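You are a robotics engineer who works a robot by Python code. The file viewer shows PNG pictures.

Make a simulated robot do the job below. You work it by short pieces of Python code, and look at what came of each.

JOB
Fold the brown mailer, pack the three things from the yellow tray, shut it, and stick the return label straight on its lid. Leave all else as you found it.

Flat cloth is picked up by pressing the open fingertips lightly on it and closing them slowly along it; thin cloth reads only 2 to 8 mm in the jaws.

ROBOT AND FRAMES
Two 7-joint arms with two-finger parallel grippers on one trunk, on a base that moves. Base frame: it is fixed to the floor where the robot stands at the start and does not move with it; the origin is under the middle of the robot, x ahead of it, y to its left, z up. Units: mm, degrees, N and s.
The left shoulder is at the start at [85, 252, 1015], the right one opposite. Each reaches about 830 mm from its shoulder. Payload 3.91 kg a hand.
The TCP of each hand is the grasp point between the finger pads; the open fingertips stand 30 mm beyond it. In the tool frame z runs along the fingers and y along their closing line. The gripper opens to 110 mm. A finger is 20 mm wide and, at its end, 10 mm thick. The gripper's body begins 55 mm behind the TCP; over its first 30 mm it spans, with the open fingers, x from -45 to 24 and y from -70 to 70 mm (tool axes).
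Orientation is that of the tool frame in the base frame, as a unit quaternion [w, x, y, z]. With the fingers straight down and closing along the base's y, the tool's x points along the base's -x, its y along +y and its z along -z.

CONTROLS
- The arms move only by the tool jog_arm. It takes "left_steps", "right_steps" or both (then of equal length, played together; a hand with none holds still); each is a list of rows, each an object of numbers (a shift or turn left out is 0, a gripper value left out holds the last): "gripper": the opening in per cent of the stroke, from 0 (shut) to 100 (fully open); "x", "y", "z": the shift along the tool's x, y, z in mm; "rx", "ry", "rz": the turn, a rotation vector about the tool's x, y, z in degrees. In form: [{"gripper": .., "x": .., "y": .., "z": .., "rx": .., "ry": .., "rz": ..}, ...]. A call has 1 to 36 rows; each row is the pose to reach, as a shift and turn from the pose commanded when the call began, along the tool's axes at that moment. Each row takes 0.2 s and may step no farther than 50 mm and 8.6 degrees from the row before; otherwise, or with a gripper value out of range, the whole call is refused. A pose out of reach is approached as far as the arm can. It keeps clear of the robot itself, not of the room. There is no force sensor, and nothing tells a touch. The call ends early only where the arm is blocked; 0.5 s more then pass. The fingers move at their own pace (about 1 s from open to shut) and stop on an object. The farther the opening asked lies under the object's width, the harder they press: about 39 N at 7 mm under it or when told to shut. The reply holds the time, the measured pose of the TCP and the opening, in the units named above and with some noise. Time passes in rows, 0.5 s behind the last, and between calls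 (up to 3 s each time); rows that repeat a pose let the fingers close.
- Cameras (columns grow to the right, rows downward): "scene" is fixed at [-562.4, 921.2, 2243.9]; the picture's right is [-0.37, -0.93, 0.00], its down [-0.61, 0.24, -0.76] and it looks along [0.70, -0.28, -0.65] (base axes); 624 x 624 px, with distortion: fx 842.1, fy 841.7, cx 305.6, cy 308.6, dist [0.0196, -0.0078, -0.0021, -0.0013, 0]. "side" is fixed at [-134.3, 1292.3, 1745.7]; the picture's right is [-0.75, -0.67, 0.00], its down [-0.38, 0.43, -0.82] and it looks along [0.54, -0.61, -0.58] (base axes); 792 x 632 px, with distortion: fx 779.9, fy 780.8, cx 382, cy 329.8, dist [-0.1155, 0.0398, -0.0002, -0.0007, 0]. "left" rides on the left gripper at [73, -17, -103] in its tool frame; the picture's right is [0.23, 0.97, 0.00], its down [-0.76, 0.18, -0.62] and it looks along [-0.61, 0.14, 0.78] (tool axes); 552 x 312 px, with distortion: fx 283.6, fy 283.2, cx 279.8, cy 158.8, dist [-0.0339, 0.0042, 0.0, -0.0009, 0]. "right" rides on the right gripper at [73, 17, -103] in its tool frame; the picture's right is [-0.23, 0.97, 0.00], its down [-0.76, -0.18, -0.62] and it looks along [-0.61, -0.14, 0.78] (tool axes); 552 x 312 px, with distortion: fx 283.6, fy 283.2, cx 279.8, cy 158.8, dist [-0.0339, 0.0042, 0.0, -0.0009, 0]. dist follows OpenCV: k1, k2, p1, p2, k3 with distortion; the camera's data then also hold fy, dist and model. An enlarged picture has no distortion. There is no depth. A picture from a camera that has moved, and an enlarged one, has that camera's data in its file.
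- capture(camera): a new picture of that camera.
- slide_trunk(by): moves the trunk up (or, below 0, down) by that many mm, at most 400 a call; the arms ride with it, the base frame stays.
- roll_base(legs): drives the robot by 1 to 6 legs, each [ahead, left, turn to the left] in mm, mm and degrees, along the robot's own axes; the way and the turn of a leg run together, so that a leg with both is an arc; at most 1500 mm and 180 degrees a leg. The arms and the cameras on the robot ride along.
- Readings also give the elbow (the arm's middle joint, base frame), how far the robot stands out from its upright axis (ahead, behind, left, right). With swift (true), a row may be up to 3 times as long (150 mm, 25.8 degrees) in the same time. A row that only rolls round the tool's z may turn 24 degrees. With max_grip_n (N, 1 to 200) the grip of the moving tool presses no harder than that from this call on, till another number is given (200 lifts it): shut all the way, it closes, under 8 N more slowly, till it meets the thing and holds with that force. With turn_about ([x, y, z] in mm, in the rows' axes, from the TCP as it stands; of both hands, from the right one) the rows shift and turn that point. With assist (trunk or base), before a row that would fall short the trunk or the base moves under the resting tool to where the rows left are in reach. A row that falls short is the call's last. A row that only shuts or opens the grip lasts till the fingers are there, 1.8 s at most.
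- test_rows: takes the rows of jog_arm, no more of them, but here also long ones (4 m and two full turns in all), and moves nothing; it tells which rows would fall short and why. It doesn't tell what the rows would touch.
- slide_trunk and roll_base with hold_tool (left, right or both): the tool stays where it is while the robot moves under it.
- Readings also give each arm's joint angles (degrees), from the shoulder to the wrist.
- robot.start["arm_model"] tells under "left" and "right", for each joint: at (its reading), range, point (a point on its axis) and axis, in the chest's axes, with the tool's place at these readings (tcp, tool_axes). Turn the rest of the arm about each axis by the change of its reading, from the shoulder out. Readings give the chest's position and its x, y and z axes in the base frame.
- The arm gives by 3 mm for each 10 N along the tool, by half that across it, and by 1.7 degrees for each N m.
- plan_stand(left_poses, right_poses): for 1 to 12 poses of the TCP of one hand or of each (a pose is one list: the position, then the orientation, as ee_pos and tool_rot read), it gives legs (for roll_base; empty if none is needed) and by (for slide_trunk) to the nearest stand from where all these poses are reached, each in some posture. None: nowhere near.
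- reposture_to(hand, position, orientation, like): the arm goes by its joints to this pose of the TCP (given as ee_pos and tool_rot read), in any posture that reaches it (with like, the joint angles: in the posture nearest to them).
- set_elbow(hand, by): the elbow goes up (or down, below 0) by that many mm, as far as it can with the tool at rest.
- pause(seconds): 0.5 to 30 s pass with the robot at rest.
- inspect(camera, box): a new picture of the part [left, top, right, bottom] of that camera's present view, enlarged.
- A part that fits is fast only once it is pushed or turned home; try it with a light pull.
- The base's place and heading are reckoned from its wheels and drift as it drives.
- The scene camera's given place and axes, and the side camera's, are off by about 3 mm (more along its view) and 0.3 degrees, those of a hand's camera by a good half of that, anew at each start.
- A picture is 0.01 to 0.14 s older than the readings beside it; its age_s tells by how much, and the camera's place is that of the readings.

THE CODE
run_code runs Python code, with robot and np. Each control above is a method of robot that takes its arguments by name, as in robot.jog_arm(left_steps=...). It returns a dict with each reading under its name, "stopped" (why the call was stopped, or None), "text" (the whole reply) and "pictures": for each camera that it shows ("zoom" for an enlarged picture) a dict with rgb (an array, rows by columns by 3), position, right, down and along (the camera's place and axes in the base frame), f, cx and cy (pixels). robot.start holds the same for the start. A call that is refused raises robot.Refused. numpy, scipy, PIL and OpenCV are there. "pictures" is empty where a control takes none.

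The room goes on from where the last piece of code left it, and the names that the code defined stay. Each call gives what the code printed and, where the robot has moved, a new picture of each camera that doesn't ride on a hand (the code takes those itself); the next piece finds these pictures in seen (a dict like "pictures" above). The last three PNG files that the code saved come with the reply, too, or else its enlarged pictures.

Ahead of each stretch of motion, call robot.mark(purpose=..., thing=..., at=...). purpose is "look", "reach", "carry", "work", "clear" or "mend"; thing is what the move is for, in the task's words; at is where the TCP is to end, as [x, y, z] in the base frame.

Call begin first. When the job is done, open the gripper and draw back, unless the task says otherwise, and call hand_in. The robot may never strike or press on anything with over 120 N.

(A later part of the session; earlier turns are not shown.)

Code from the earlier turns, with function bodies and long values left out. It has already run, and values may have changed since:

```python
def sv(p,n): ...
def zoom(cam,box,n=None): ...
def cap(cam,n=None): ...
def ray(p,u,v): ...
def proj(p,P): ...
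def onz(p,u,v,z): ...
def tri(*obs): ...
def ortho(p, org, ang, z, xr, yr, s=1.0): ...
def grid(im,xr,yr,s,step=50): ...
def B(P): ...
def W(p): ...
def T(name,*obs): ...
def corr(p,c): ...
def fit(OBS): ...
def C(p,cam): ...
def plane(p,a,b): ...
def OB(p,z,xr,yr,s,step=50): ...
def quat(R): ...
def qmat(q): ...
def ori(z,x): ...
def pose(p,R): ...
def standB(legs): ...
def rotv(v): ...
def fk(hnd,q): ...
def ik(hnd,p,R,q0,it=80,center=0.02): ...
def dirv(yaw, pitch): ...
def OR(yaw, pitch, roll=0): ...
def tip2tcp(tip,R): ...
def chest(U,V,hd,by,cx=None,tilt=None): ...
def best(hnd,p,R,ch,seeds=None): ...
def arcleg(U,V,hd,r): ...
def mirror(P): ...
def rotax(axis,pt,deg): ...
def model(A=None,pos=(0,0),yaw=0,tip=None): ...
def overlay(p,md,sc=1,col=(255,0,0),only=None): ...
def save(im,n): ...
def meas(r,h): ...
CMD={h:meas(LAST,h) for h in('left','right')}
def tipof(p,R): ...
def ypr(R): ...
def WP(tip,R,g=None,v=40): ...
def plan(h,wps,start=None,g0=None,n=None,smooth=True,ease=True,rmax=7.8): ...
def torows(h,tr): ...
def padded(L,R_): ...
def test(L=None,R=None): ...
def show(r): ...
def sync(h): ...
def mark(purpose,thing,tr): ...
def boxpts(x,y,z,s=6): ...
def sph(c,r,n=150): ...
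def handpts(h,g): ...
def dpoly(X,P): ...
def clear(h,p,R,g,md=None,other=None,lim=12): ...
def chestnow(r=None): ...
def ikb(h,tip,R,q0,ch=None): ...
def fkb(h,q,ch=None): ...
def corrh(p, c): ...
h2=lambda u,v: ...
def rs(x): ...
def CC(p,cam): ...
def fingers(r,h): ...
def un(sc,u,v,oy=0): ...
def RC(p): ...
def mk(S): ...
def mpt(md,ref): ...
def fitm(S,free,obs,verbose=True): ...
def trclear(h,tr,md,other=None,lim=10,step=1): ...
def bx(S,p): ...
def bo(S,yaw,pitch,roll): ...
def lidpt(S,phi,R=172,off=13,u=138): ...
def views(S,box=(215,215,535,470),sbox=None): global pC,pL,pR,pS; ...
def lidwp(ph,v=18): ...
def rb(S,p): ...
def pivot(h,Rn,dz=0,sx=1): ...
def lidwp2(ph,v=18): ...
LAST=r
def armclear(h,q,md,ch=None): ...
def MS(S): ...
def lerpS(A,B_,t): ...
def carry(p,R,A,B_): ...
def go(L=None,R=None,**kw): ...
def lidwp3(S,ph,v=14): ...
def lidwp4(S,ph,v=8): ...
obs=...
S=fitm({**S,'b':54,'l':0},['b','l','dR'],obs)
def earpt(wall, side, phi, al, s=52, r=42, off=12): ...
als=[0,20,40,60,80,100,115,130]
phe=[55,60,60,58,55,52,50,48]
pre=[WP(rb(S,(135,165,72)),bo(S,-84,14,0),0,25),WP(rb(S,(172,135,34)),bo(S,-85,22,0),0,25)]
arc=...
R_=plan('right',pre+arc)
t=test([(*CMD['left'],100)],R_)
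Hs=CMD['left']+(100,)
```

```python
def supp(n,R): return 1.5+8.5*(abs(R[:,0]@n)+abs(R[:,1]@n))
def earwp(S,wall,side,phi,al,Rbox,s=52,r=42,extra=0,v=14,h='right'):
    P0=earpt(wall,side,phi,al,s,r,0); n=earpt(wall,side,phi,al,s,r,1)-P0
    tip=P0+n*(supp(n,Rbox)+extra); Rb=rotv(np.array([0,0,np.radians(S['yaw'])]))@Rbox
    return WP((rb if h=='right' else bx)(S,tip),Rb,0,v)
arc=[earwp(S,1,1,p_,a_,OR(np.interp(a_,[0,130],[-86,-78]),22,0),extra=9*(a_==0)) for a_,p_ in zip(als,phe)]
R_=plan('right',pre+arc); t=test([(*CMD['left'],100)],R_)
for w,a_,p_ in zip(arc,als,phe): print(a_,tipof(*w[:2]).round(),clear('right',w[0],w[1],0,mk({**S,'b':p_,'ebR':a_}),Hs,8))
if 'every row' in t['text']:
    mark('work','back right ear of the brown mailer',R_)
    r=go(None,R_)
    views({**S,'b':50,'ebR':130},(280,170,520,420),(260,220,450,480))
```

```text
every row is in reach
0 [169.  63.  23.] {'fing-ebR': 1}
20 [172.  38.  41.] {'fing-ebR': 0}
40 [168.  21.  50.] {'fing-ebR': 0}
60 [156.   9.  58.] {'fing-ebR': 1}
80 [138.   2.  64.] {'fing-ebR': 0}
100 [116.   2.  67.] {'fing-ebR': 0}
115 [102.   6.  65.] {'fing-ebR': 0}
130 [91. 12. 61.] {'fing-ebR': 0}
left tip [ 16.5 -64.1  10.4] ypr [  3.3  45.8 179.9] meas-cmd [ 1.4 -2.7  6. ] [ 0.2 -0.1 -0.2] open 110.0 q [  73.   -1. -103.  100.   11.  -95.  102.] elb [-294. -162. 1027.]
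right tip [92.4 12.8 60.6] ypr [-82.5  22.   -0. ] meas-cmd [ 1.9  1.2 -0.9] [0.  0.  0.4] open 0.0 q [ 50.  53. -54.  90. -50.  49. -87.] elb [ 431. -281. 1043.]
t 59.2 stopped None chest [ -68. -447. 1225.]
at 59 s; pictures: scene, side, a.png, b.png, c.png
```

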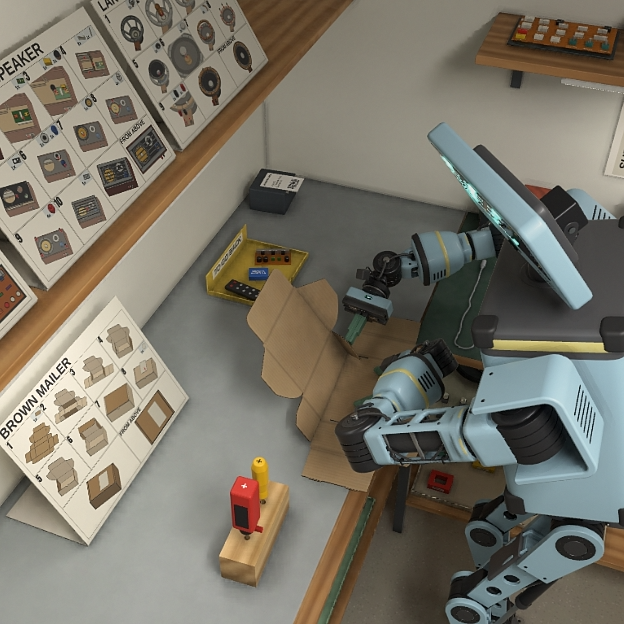

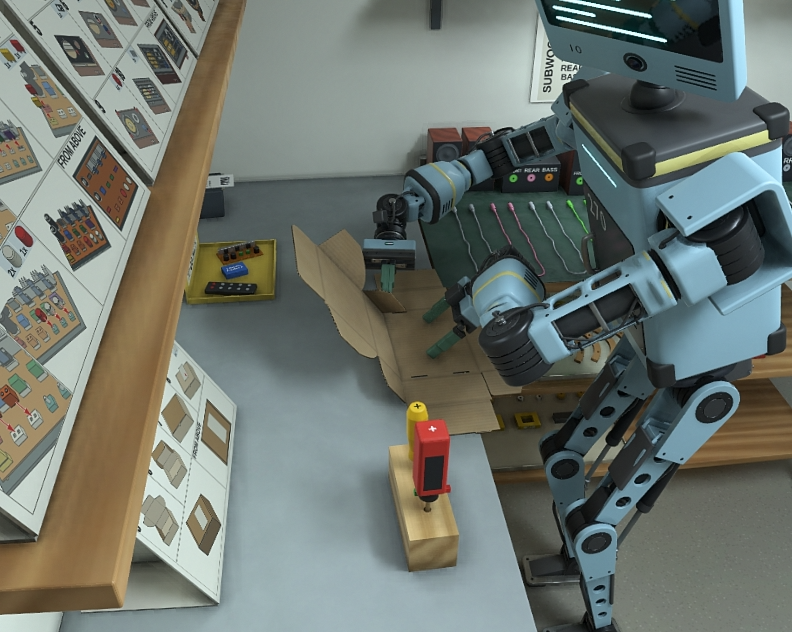

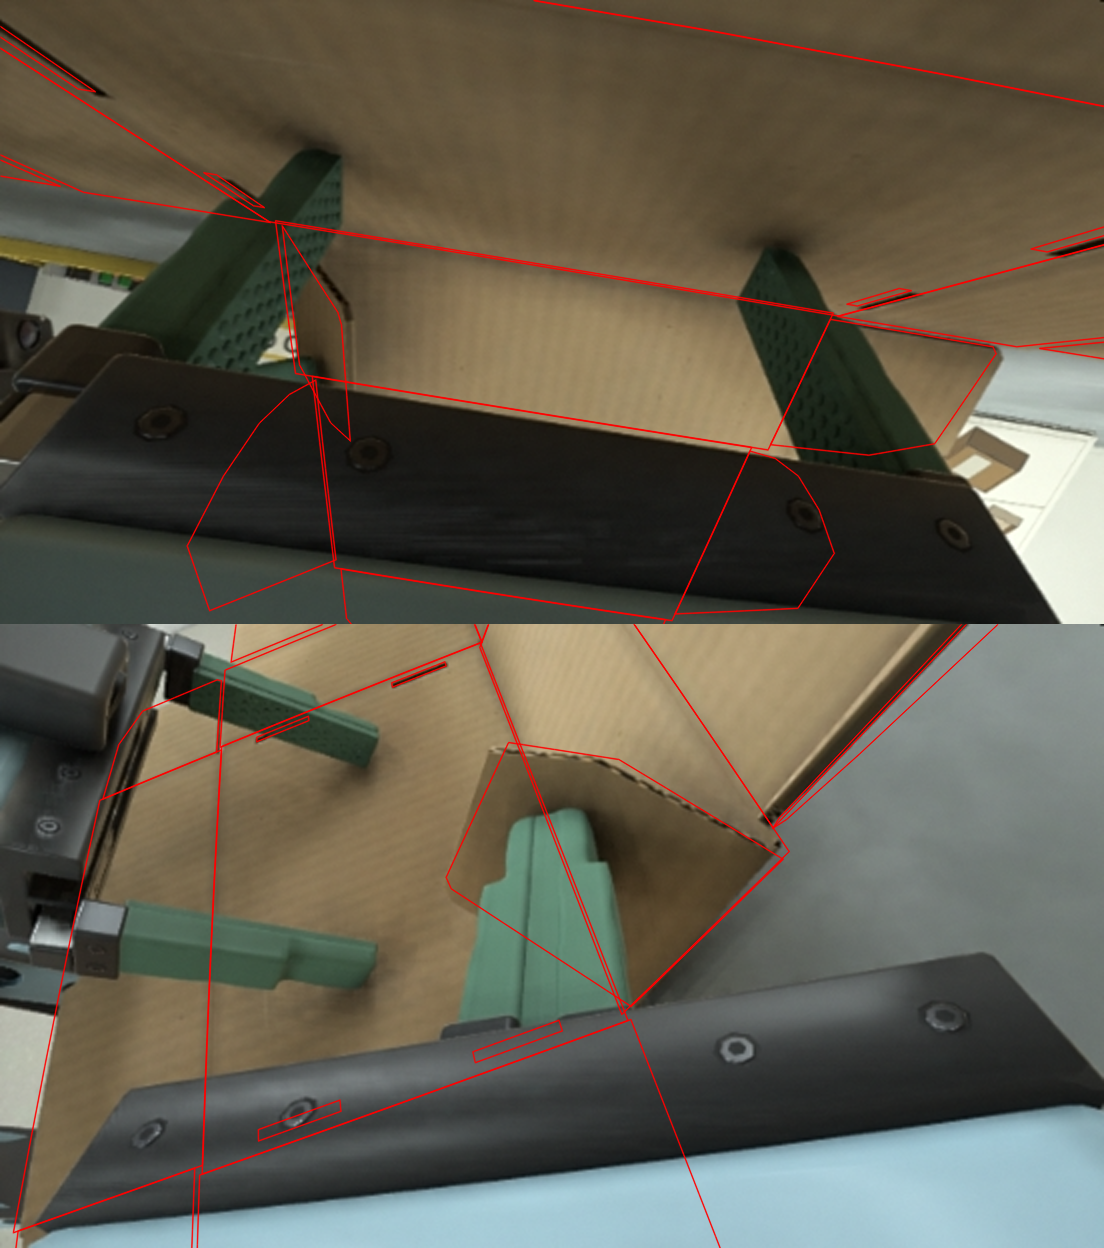

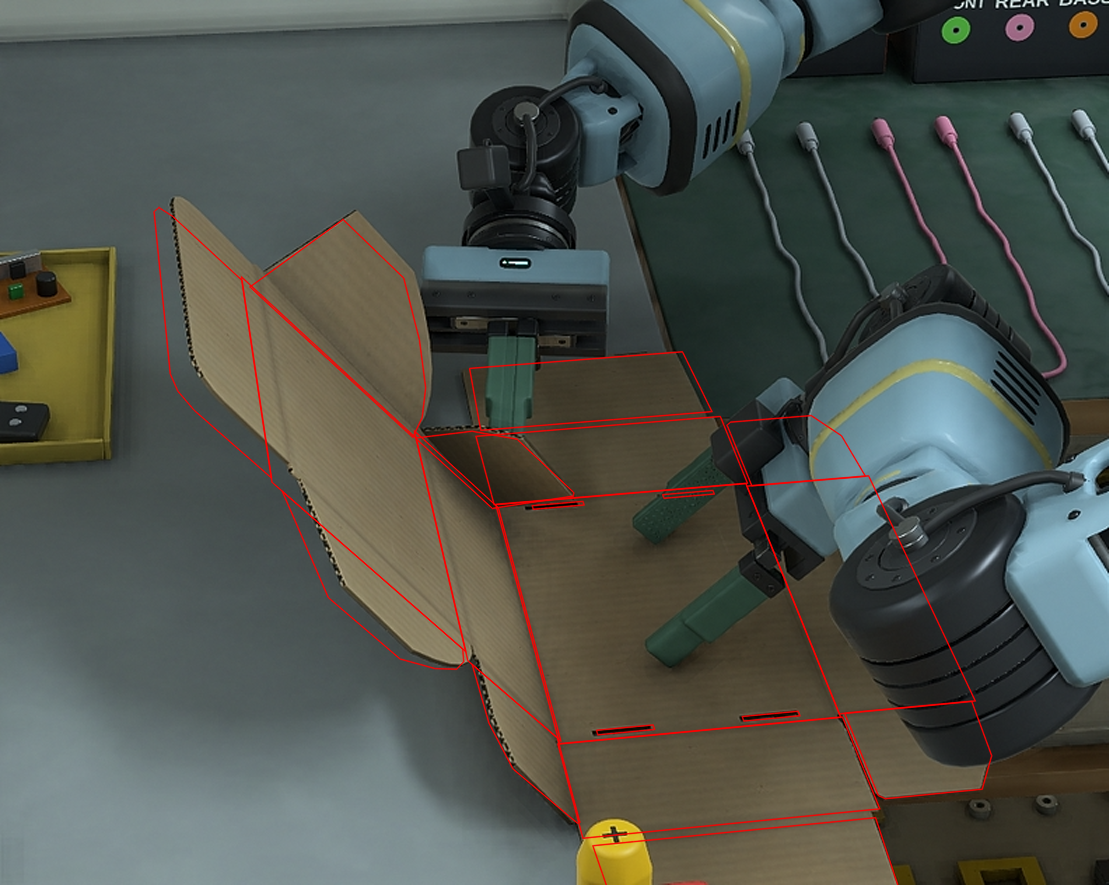

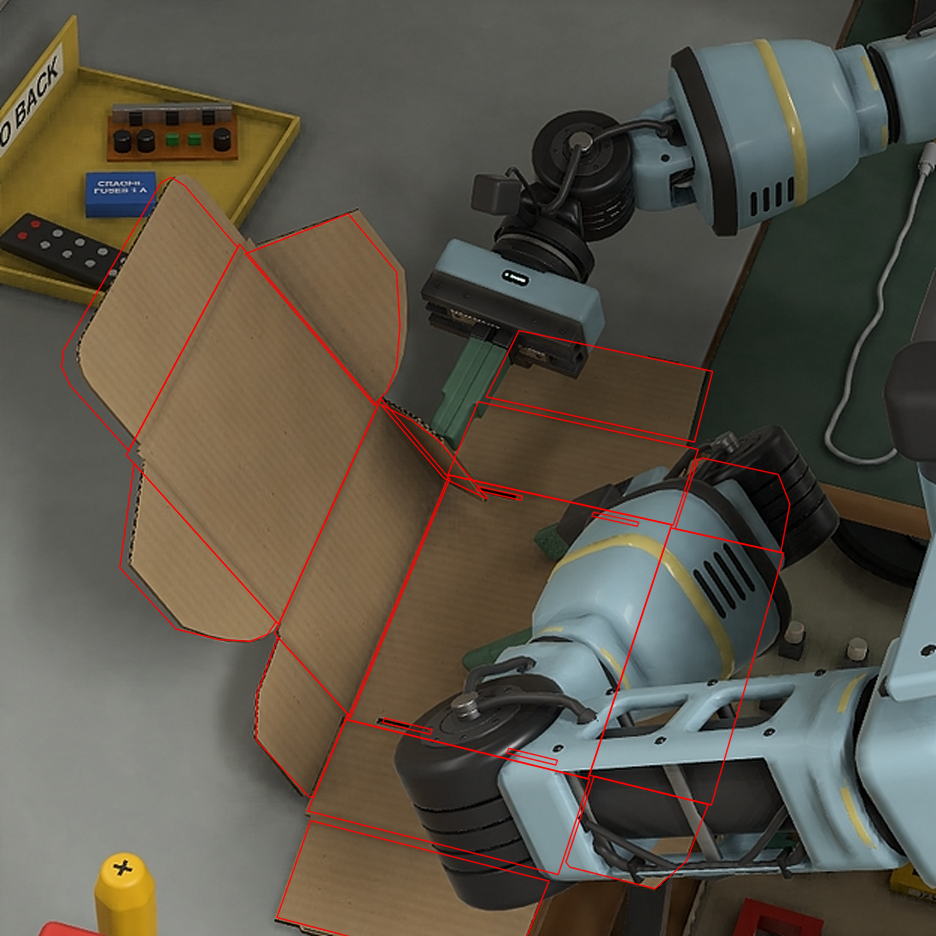

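```python
r=robot.pause(seconds=6); LAST=r; show(r)
def Rz(d): return rotv(np.array([0,0,np.radians(d)]))
def wallwp(S,phi,Rbox,u=82,r=55,extra=0,v=14):
    f=np.radians(phi); rh=np.array([0,-np.cos(f),np.sin(f)]); n=-np.array([0,np.sin(f),np.cos(f)])
    tip=np.array([u,-77,1.5])+r*rh+n*(supp(n,Rbox)+extra)
    return WP(rb(S,tip),Rz(S['yaw'])@Rbox,0,v)
CMD['right']=meas(LAST,'right')
RF=OR(-20,32,0)
pre=[WP(rb(S,(165,50,75)),bo(S,-78,24,0),0,25),WP(rb(S,(185,-90,70)),bo(S,-55,30,0),0,40),WP(rb(S,(120,-185,15)),bo(S,-28,32,0),0,40),WP(rb(S,(92,-168,-26)),Rz(S['yaw'])@RF,0,25),wallwp(S,0,RF,extra=17)]
R0_=plan('right',pre)
phs=list(range(10,135,12))+[134]
R_=plan('right',[wallwp(S,p_,RF,extra=np.interp(p_,[0,32],[12,0])) for p_ in phs],start=R0_[-1][:2],g0=0)
RH4=bo(S,0,80,180)
L=[(*CMD['left'],100.)]*3+plan('left',[WP(bx(S,(-5,4,22)),bo(S,5,52,180),100,15),WP(bx(S,(-35,20,16)),RH4,100,15),WP(bx(S,(-35,20,-1)),RH4,100,7)])
print(len(L),len(R0_),len(R_)); t=test(L,R0_+R_)
S.update(b=55,ebR=62)
trclear('right',R0_,mk(S),L,10)
for p_ in phs:
    w=wallwp(S,p_,RF,extra=np.interp(p_,[0,32],[12,0])); m=mk({**S,'f':p_}); print(p_,clear('right',w[0],w[1],0,m,L[-1],10),clear('left',*L[-1],m,None,10))
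```

```text
left tip [ 16.5 -64.   10.4] ypr [  3.3  45.8 179.9] meas-cmd [ 1.3 -2.7  6. ] [ 0.2 -0.1 -0.2] open 110.0 q [  73.   -1. -103.  100.   11.  -95.  102.] elb [-294. -162. 1027.]
right tip [92.6 12.8 60.6] ypr [-82.5  22.   -0. ] meas-cmd [ 2.   1.2 -0.9] [0.  0.  0.4] open 0.0 q [ 50.  53. -54.  90. -50.  49. -87.] elb [ 431. -281. 1043.]
t 65.3 stopped None chest [ -68. -447. 1225.]
12 17 12
right hand would fall short: row 23, 24, 25, 26 (row 23: joint 4 at its end (1 is at the shoulder); short by 14.0 mm and 0.0 degrees; another posture of the arm reaches the last pose; with assist the robot looks for a place from which the rows are in reach)
0 [108.  12.  64.] {'fing-ebR': 0}
1 [135.   9.  70.] {'fing-ebR': 0}
2 [158.   3.  74.] {'fing-ebR': 0}
3 [174.  -6.  75.] {}
4 [185. -27.  75.] {}
5 [195. -66.  74.] {}
6 [ 202. -110.   72.] {}
7 [ 204. -147.   70.] {}
8 [ 194. -183.   60.] {}
9 [ 175. -217.   43.] {}
10 [ 154. -240.   24.] {}
11 [ 138. -242.    5.] {}
12 [ 124. -235.  -18.] {'body-green': 6}
13 [ 115. -226.  -26.] {'body-green': 2}
14 [ 109. -215.  -26.] {'body-green': 6}
15 [ 105. -201.  -25.] {'fing-f': 4, 'body-green': 10}
16 [ 104. -193.  -24.] {'fing-f': 0}
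10 {'fing-f': 0} {'fing-bench': -3, 'fing-base': 0}
22 {'fing-f': 0} {'fing-bench': -3, 'fing-base': 0}
34 {'fing-f': 1} {'fing-bench': -3, 'fing-base': 0}
46 {'fing-f': 2} {'fing-bench': -3, 'fing-base': 0}
58 {'fing-f': 2} {'fing-bench': -3, 'fing-base': 0}
70 {'fing-f': 2} {'fing-bench': -3, 'fing-base': 0}
82 {'fing-f': 2} {'fing-bench': -3, 'fing-base': 0}
94 {'fing-f': 3} {'fing-bench': -3, 'fing-base': 0}
106 {'fing-f': 3} {'fing-bench': -3, 'fing-base': 0}
118 {'fing-f': 3} {'fing-bench': -3, 'fing-base': 0}
130 {'fing-f': 3} {'fing-bench': -3, 'fing-base': 0}
134 {'fing-f': 3} {'fing-bench': -3, 'fing-base': 0}
at 65 s; pictures: scene, side
```

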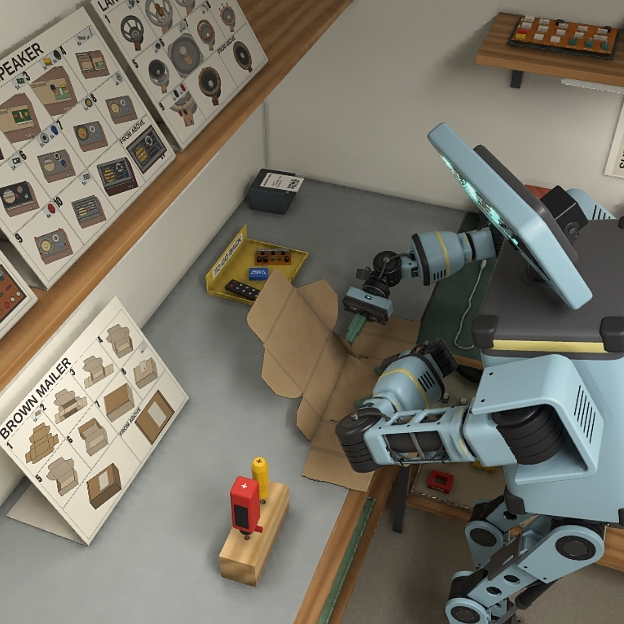

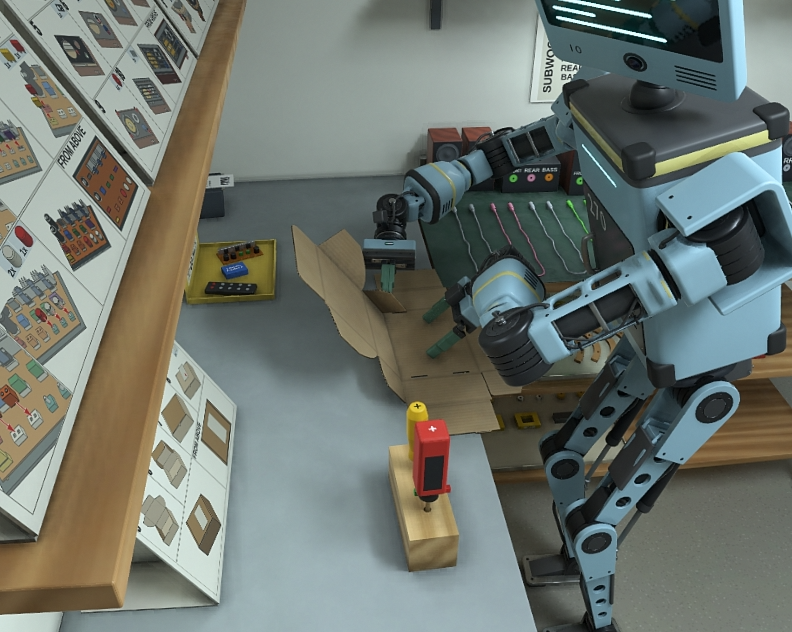

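```python
RF=OR(-18,30,0)
pre=[WP(rb(S,(165,50,75)),bo(S,-78,24,0),0,25),WP(rb(S,(175,-90,65)),bo(S,-55,24,0),0,40),WP(rb(S,(100,-180,28)),bo(S,-26,27,0),0,40),WP(rb(S,(74,-170,-22)),Rz(S['yaw'])@RF,0,25),wallwp(S,0,RF,u=68,extra=16)]
R0_=plan('right',pre)
fw=lambda p_:wallwp(S,p_,OR(-18,np.interp(p_,[10,60,100,134],[30,14,14,22]),0),u=68,extra=np.interp(p_,[0,25],[11,0]))
R_=plan('right',[fw(p_) for p_ in phs],start=R0_[-1][:2],g0=0)
t=test(L,R0_+R_)
trclear('right',R0_[8:],mk(S),L[8:],12)
for p_ in phs:
    w=fw(p_); m=mk({**S,'f':p_}); print(p_,clear('right',w[0],w[1],0,m,L[-1],10))
```

```text
every row is in reach
0 [ 178. -189.   56.] {}
1 [ 155. -219.   46.] {}
2 [ 132. -238.   34.] {}
3 [ 117. -239.   16.] {}
4 [ 105. -235.  -12.] {}
5 [  97. -230.  -22.] {}
6 [  93. -219.  -23.] {}
7 [  90. -203.  -23.] {'fing-f': 5}
8 [  90. -194.  -23.] {'fing-f': 0}
10 {'fing-f': 0}
22 {'fing-f': 0}
34 {'fing-f': 2}
46 {'fing-f': 2}
58 {'fing-f': 2}
70 {'fing-f': 2}
82 {'fing-f': 3}
94 {'fing-f': 3}
106 {'fing-f': 3}
118 {'fing-f': 3}
130 {'fing-f': 3}
134 {'fing-f': 3, 'fing-other': 40}
at 65 s; pictures: scene, side
```

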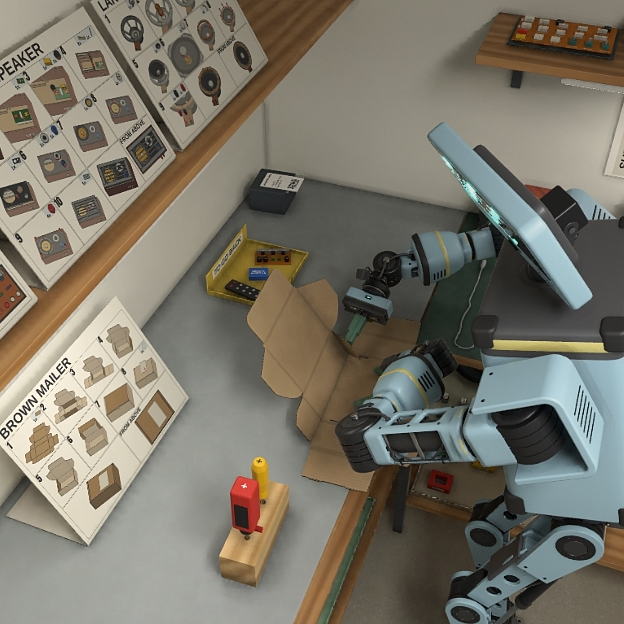

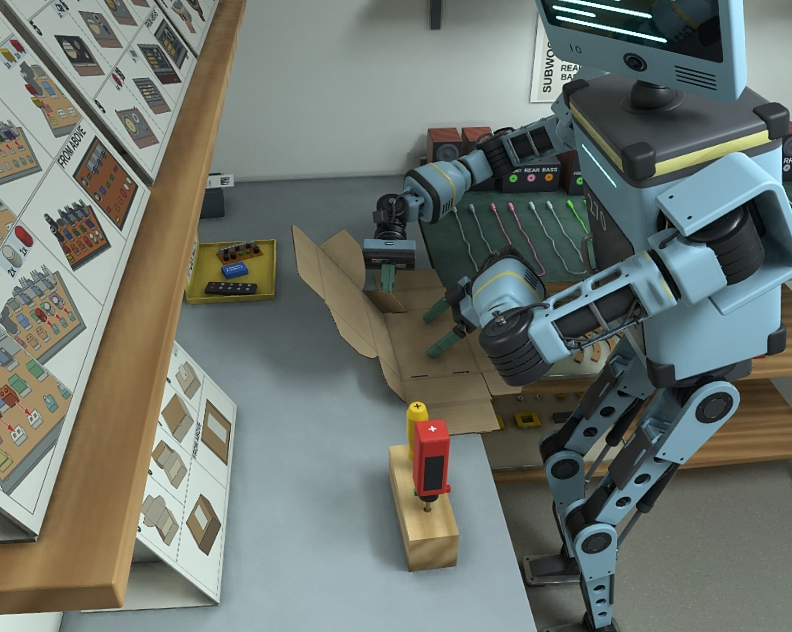

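```python
L=[(*CMD['left'],100.)]*3+plan('left',[WP(bx(S,(-5,4,22)),bo(S,5,52,180),100,12),WP(bx(S,(-35,20,13)),RH4,100,12)])
mark('reach','front wall of the brown mailer',R0_)
r=go(L,R0_)
views(S,(300,190,540,440),(260,240,460,500))
```

```text
left tip [-20.9 -49.4  13.5] ypr [ -3.3  80.  179.7] meas-cmd [-0.4 -0.6  0.5] [-0.  -0.1 -0.5] open 110.0 q [ 73.   4. -82.  91.  47. -94.  85.] elb [-317. -154. 1037.]
right tip [  88.5 -192.5  -21.3] ypr [-21.6  30.   -0.1] meas-cmd [-1.7  1.4  2.1] [ 0.1 -0.1 -0.4] open 0.0 q [ -18.   43.  -38.  132.  -48.  -36. -115.] elb [ 400. -543.  994.]
t 70.8 stopped None chest [ -68. -448. 1227.]
at 71 s; pictures: scene, side, a.png, b.png, c.png
```

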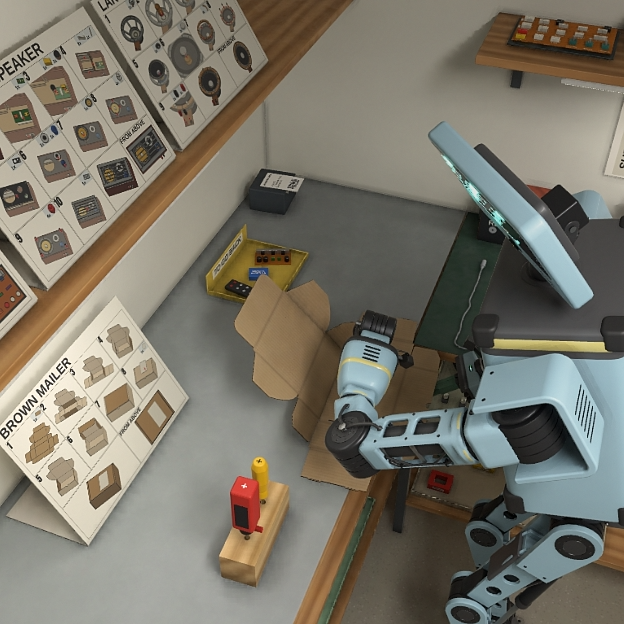

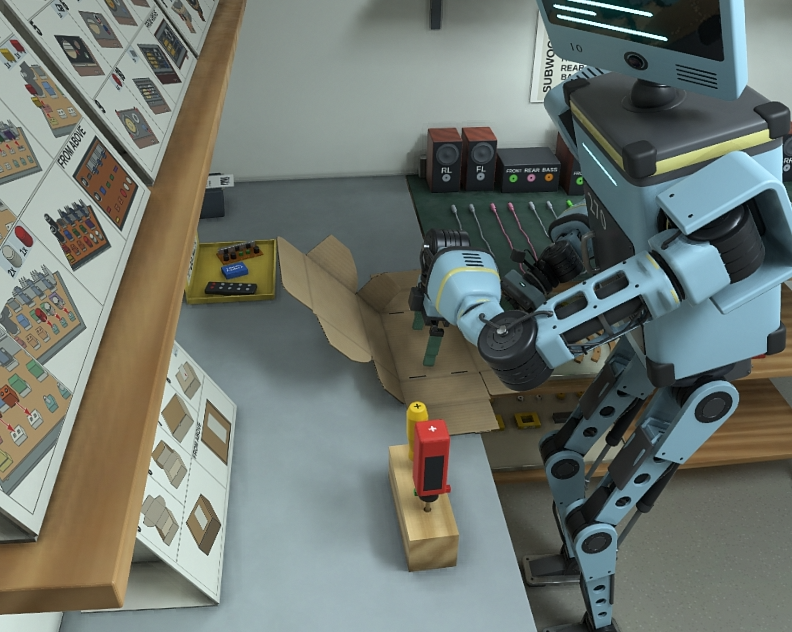

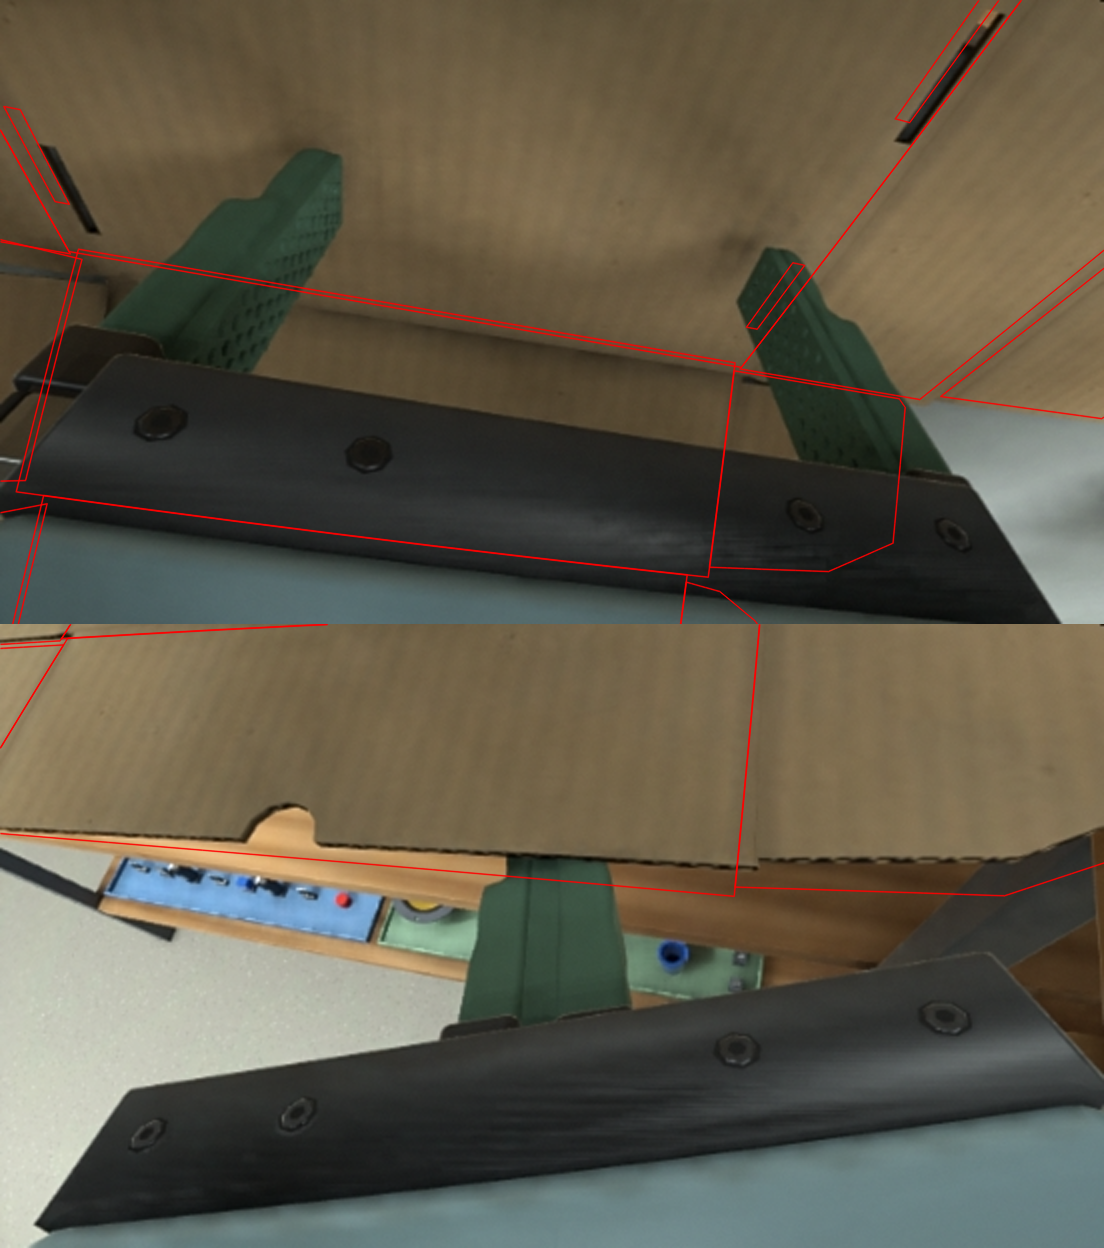

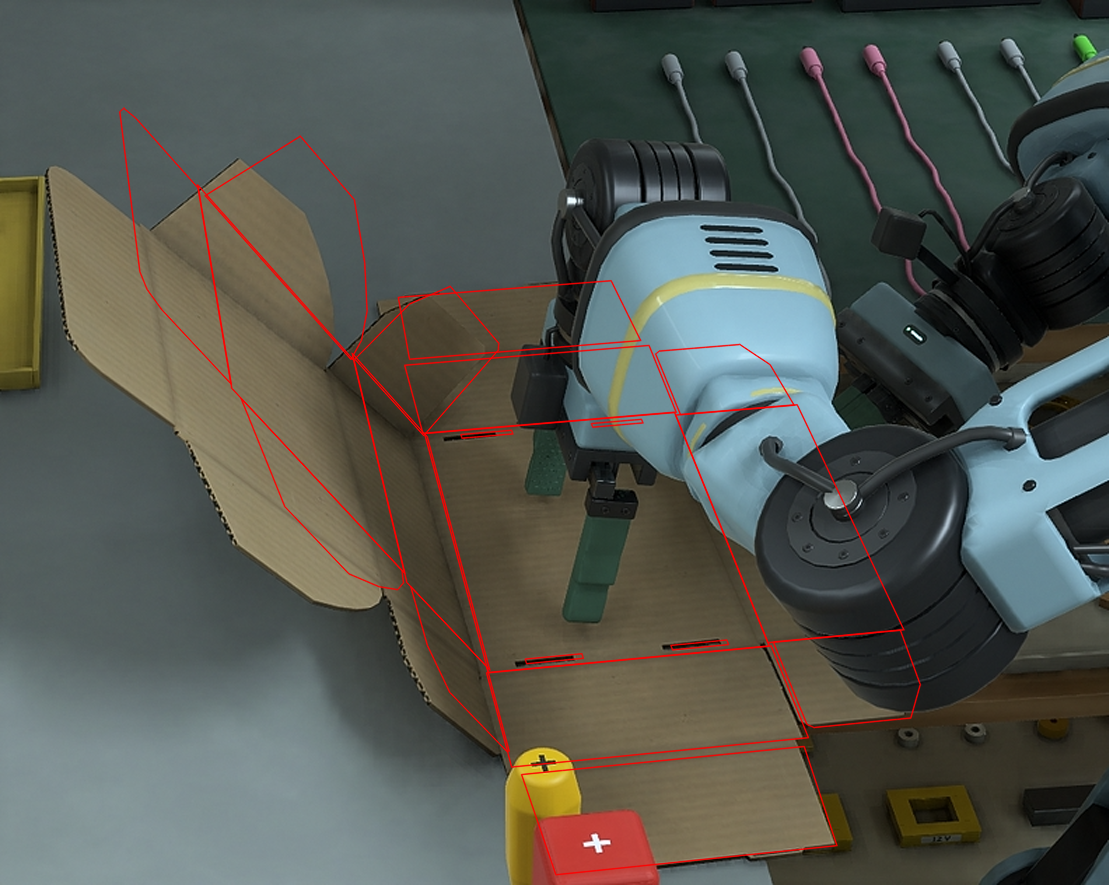

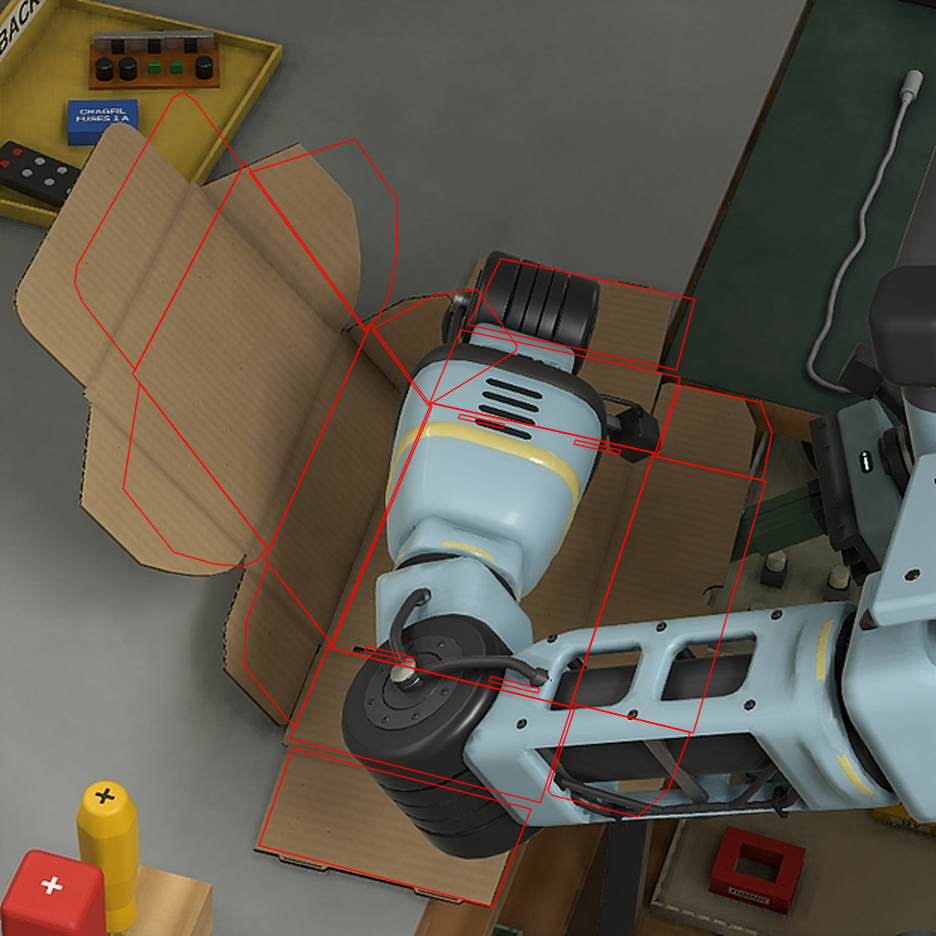

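```python
obs=[(pS,un(1.4,236,545),('dL',5)),(pS,un(1.4,314,602),('dL',4)),(pS,un(1.4,240,158),('dR',5)),(pS,un(1.4,303,212),('dR',4)),(pS,un(1.4,175,430),('l',3)),(pS,un(1.4,428,704),('ebL',3)),
(pS,un(1.4,546,660),('sL40',(0,2))),(pS,un(1.4,692,644),('sL-40',(0,2))),(pS,un(1.4,469,437),('sR40',(0,2))),(pS,un(1.4,837,844),('iL',1)),(pS,un(1.4,377,301),('iR',2)),(pS,un(1.4,436,294),('ebR',3)),(pS,un(1.4,483,345),('ebR',2)),
(pC,un(1.5,301,144),('dR',5)),(pC,un(1.5,81,505),('dL',5)),(pC,un(1.5,139,565),('dL',4)),(pC,un(1.5,225,669),('ebL',3)),(pC,un(1.5,254,850),('iL',2)),(pC,un(1.5,405,299),('ebR',4)),(pR,un(2,757,866,624),('f',2))]
S=fitm({**S,'b':46},['U','V','yaw','b','l','dR','ebR'],obs)
save(overlay(pS,mk(S),1.4),'b.png')
```

```text
{'U': 14.2, 'V': -58.8, 'yaw': 5.3, 'tip': 0, 'b': 48.7, 'l': -1.7, 'dR': 53.2, 'dL': 0.3, 'ebR': 73.4} [0.5 0.8 0.9 1.4 0.5 2.7 0.8 1.3 1.2 2.  0.9 4.9 0.8 1.  0.5 2.1 2.4 1.5 0.8 3.2]
at 71 s; pictures: b.png
```

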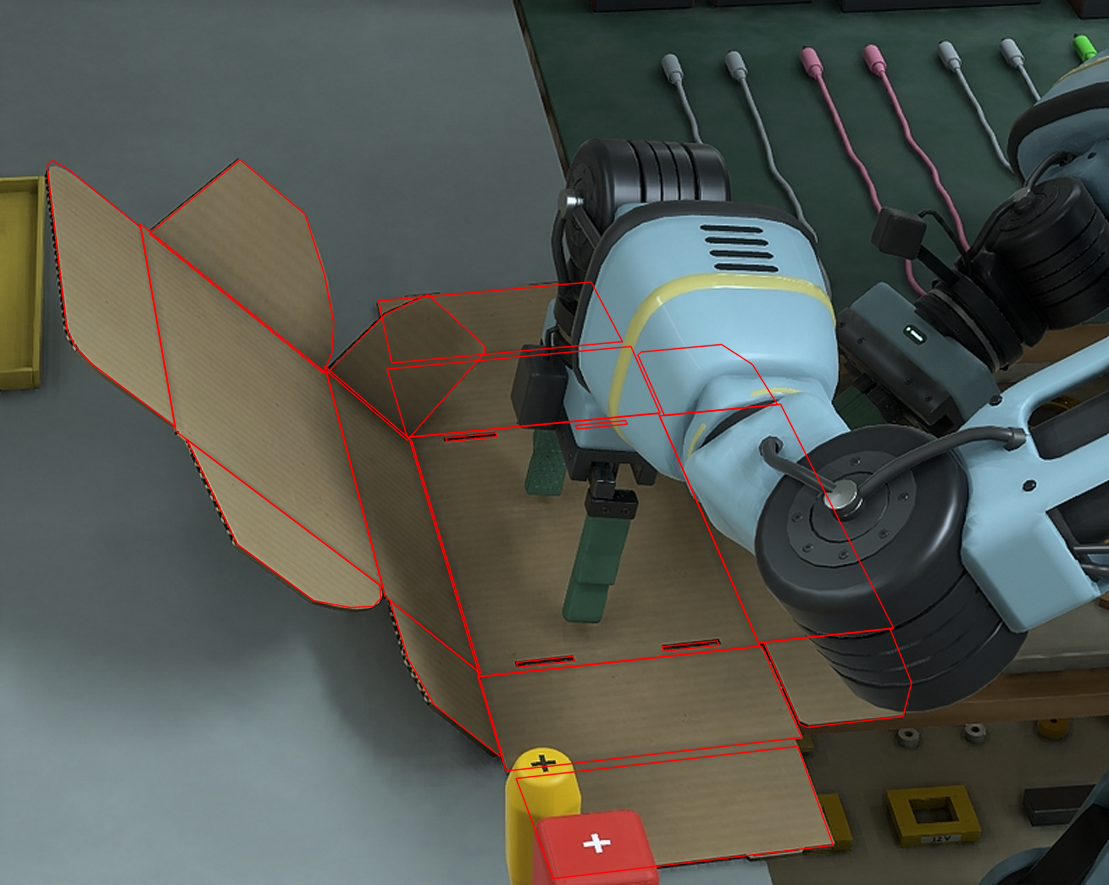

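```python
for h in CMD: CMD[h]=meas(LAST,h)
RH4=bo(S,0,80,180)
L=plan('left',[WP(bx(S,(-35,16,-1.5)),RH4,100,7)])
R_=[(*CMD['right'],0.)]*(len(L)-1)+plan('right',[fw(p_) for p_ in phs])
t=test(L,R_)
if 'every row' in t['text']:
    mark('work','front wall of the brown mailer',R_)
    r=go(L,R_)
    views({**S,'f':133},(330,190,570,440),(280,260,480,520))
```

```text
every row is in reach
left tip [-20.3 -44.5   4. ] ypr [  -5.8   79.5 -179.8] meas-cmd [1.9 1.4 5.5] [0.5 0.1 0.2] open 109.6 q [ 72.   3. -82.  89.  45. -93.  86.] elb [-318. -157. 1036.]
right tip [  82.4 -100.7   47.7] ypr [-23.6  21.8   0.1] meas-cmd [-0.4 -3.8  1.9] [0.2 0.1 0.3] open 0.0 q [  -0.   47.  -40.  134.  -34.  -38. -118.] elb [ 418. -462.  985.]
t 74.0 stopped None chest [ -69. -449. 1226.]
at 74 s; pictures: scene, side, a.png, b.png, c.png
```

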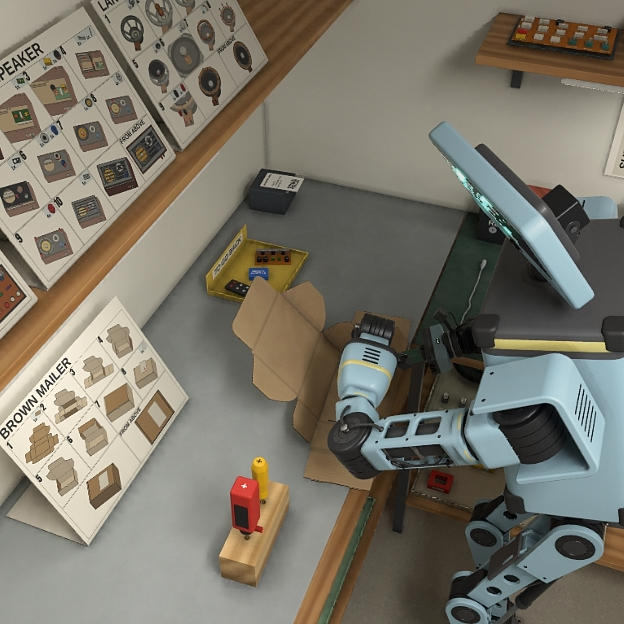

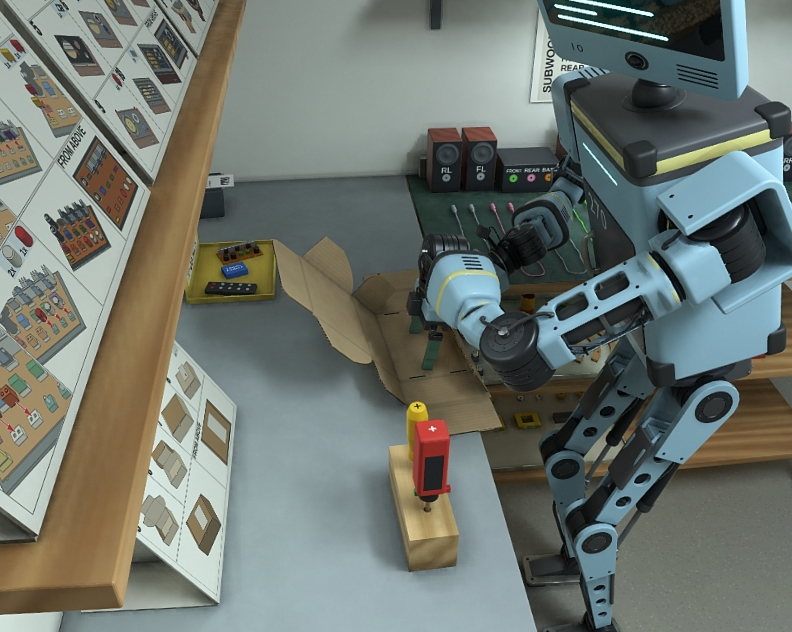

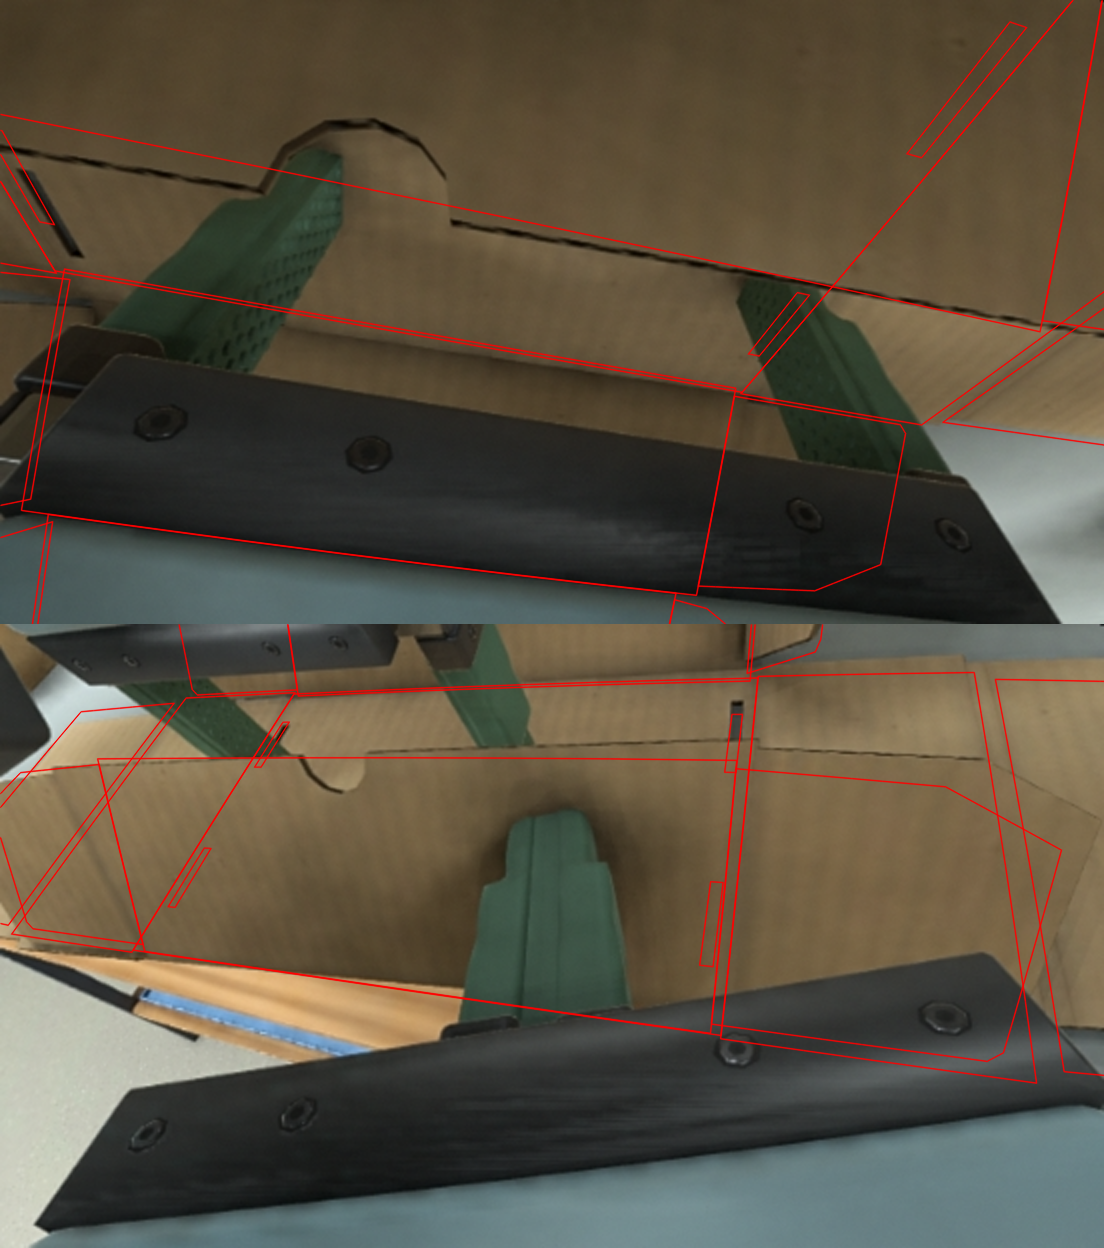

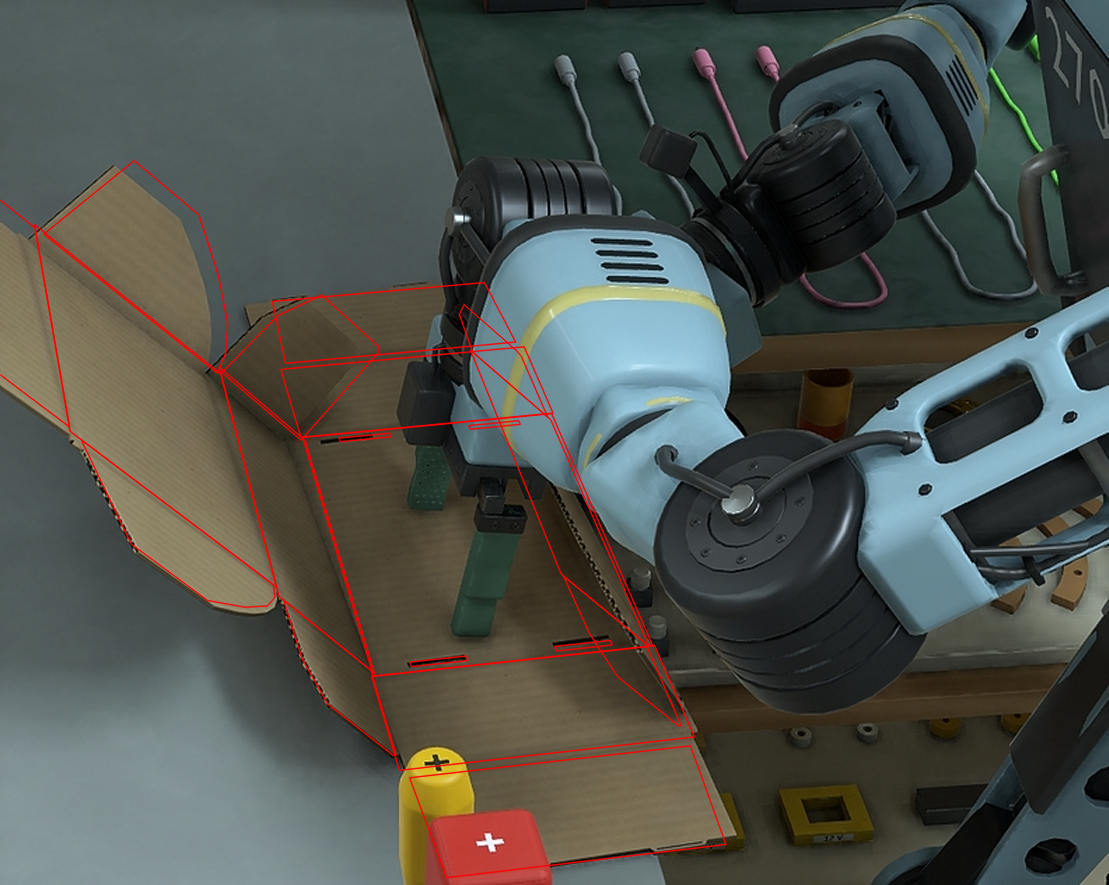

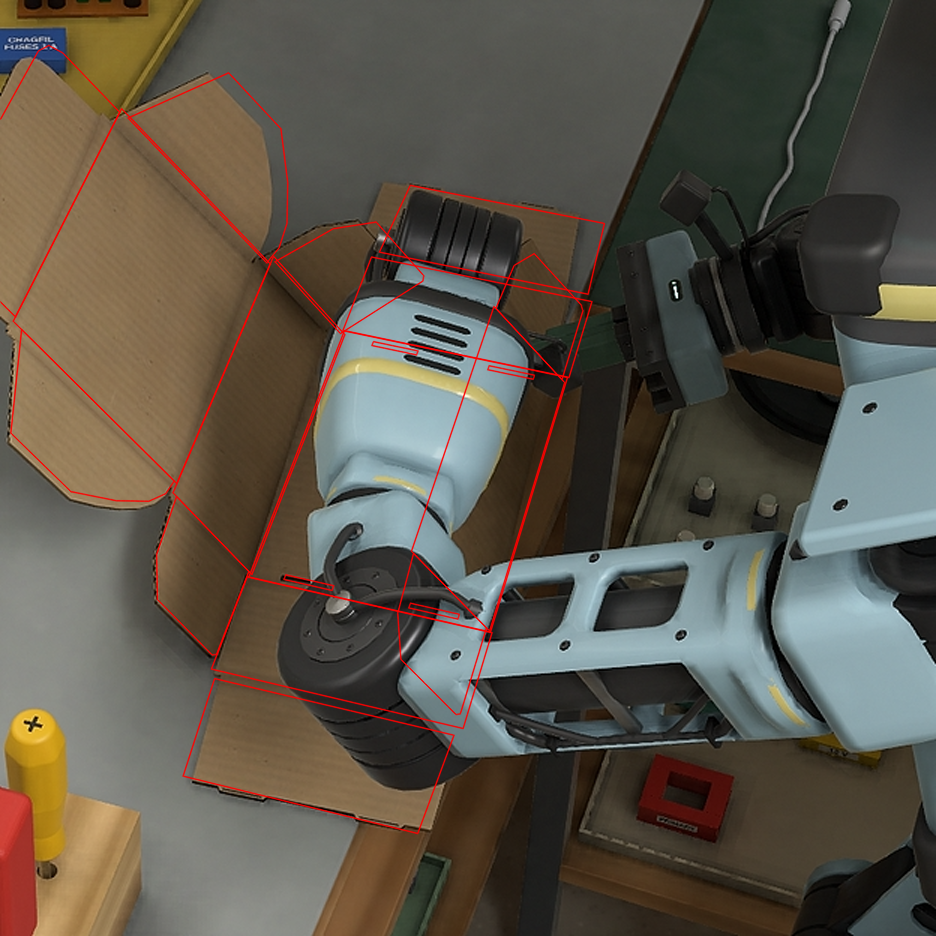

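```python
obs=[(pS,un(1.4,438,661),('sL40',(0,2))),(pS,un(1.4,582,641),('sL-40',(0,2))),(pS,un(1.4,346,439),('sR40',(0,2))),(pS,un(1.4,737,836),('iL',1)),(pS,un(1.4,245,305),('iR',2)),(pC,un(1.5,193,779),('iL',2)),(pC,un(1.5,382,183),('iR',2)),(pR,un(2,759,739,624),('f',2)),(pL,un(2,49,213),('sR40',(0,2)))]
S=fitm({**S,'f':130},['U','V','yaw','f'],obs)
r=robot.pause(seconds=4); LAST=r
R_=plan('right',[wallwp(S,110,OR(-18,16,0),u=70,v=16),wallwp(S,80,OR(-20,14,0),u=85,v=20,extra=4),wallwp(S,52,OR(-25,20,0),u=130,r=48,v=20,extra=8)])
t=test([(*CMD['left'],100)],R_)
if 'every row' in t['text']:
    mark('reach','front right ear of the brown mailer',R_)
    r=go(None,R_)
    views({**S,'f':68},(330,190,570,440),(280,260,480,520))
```

```text
{'U': 15.0, 'V': -52.7, 'yaw': 8.1, 'tip': 0, 'b': 48.7, 'l': -1.7, 'dR': 53.2, 'dL': 0.3, 'ebR': 73.4, 'f': 114.8} [0.3 0.9 0.4 0.3 0.9 1.2 1.2 1.4 1.5]
every row is in reach
left tip [-20.3 -44.5   4. ] ypr [ -5.2  79.6 179.7] meas-cmd [1.9 1.4 5.5] [ 0.4 -0.   0.1] open 109.6 q [ 72.   3. -82.  89.  45. -93.  86.] elb [-318. -157. 1036.]
right tip [ 156.6 -158.3   27.5] ypr [-33.2  20.    0.1] meas-cmd [-1.3 -2.3  0.1] [-0.   0.1  0.1] open 0.0 q [-31.  50. -10. 130. -61.  -6. -92.] elb [ 438. -554. 1053.]
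t 79.8 stopped None chest [ -69. -449. 1226.]
at 80 s; pictures: scene, side, a.png, b.png, c.png
```

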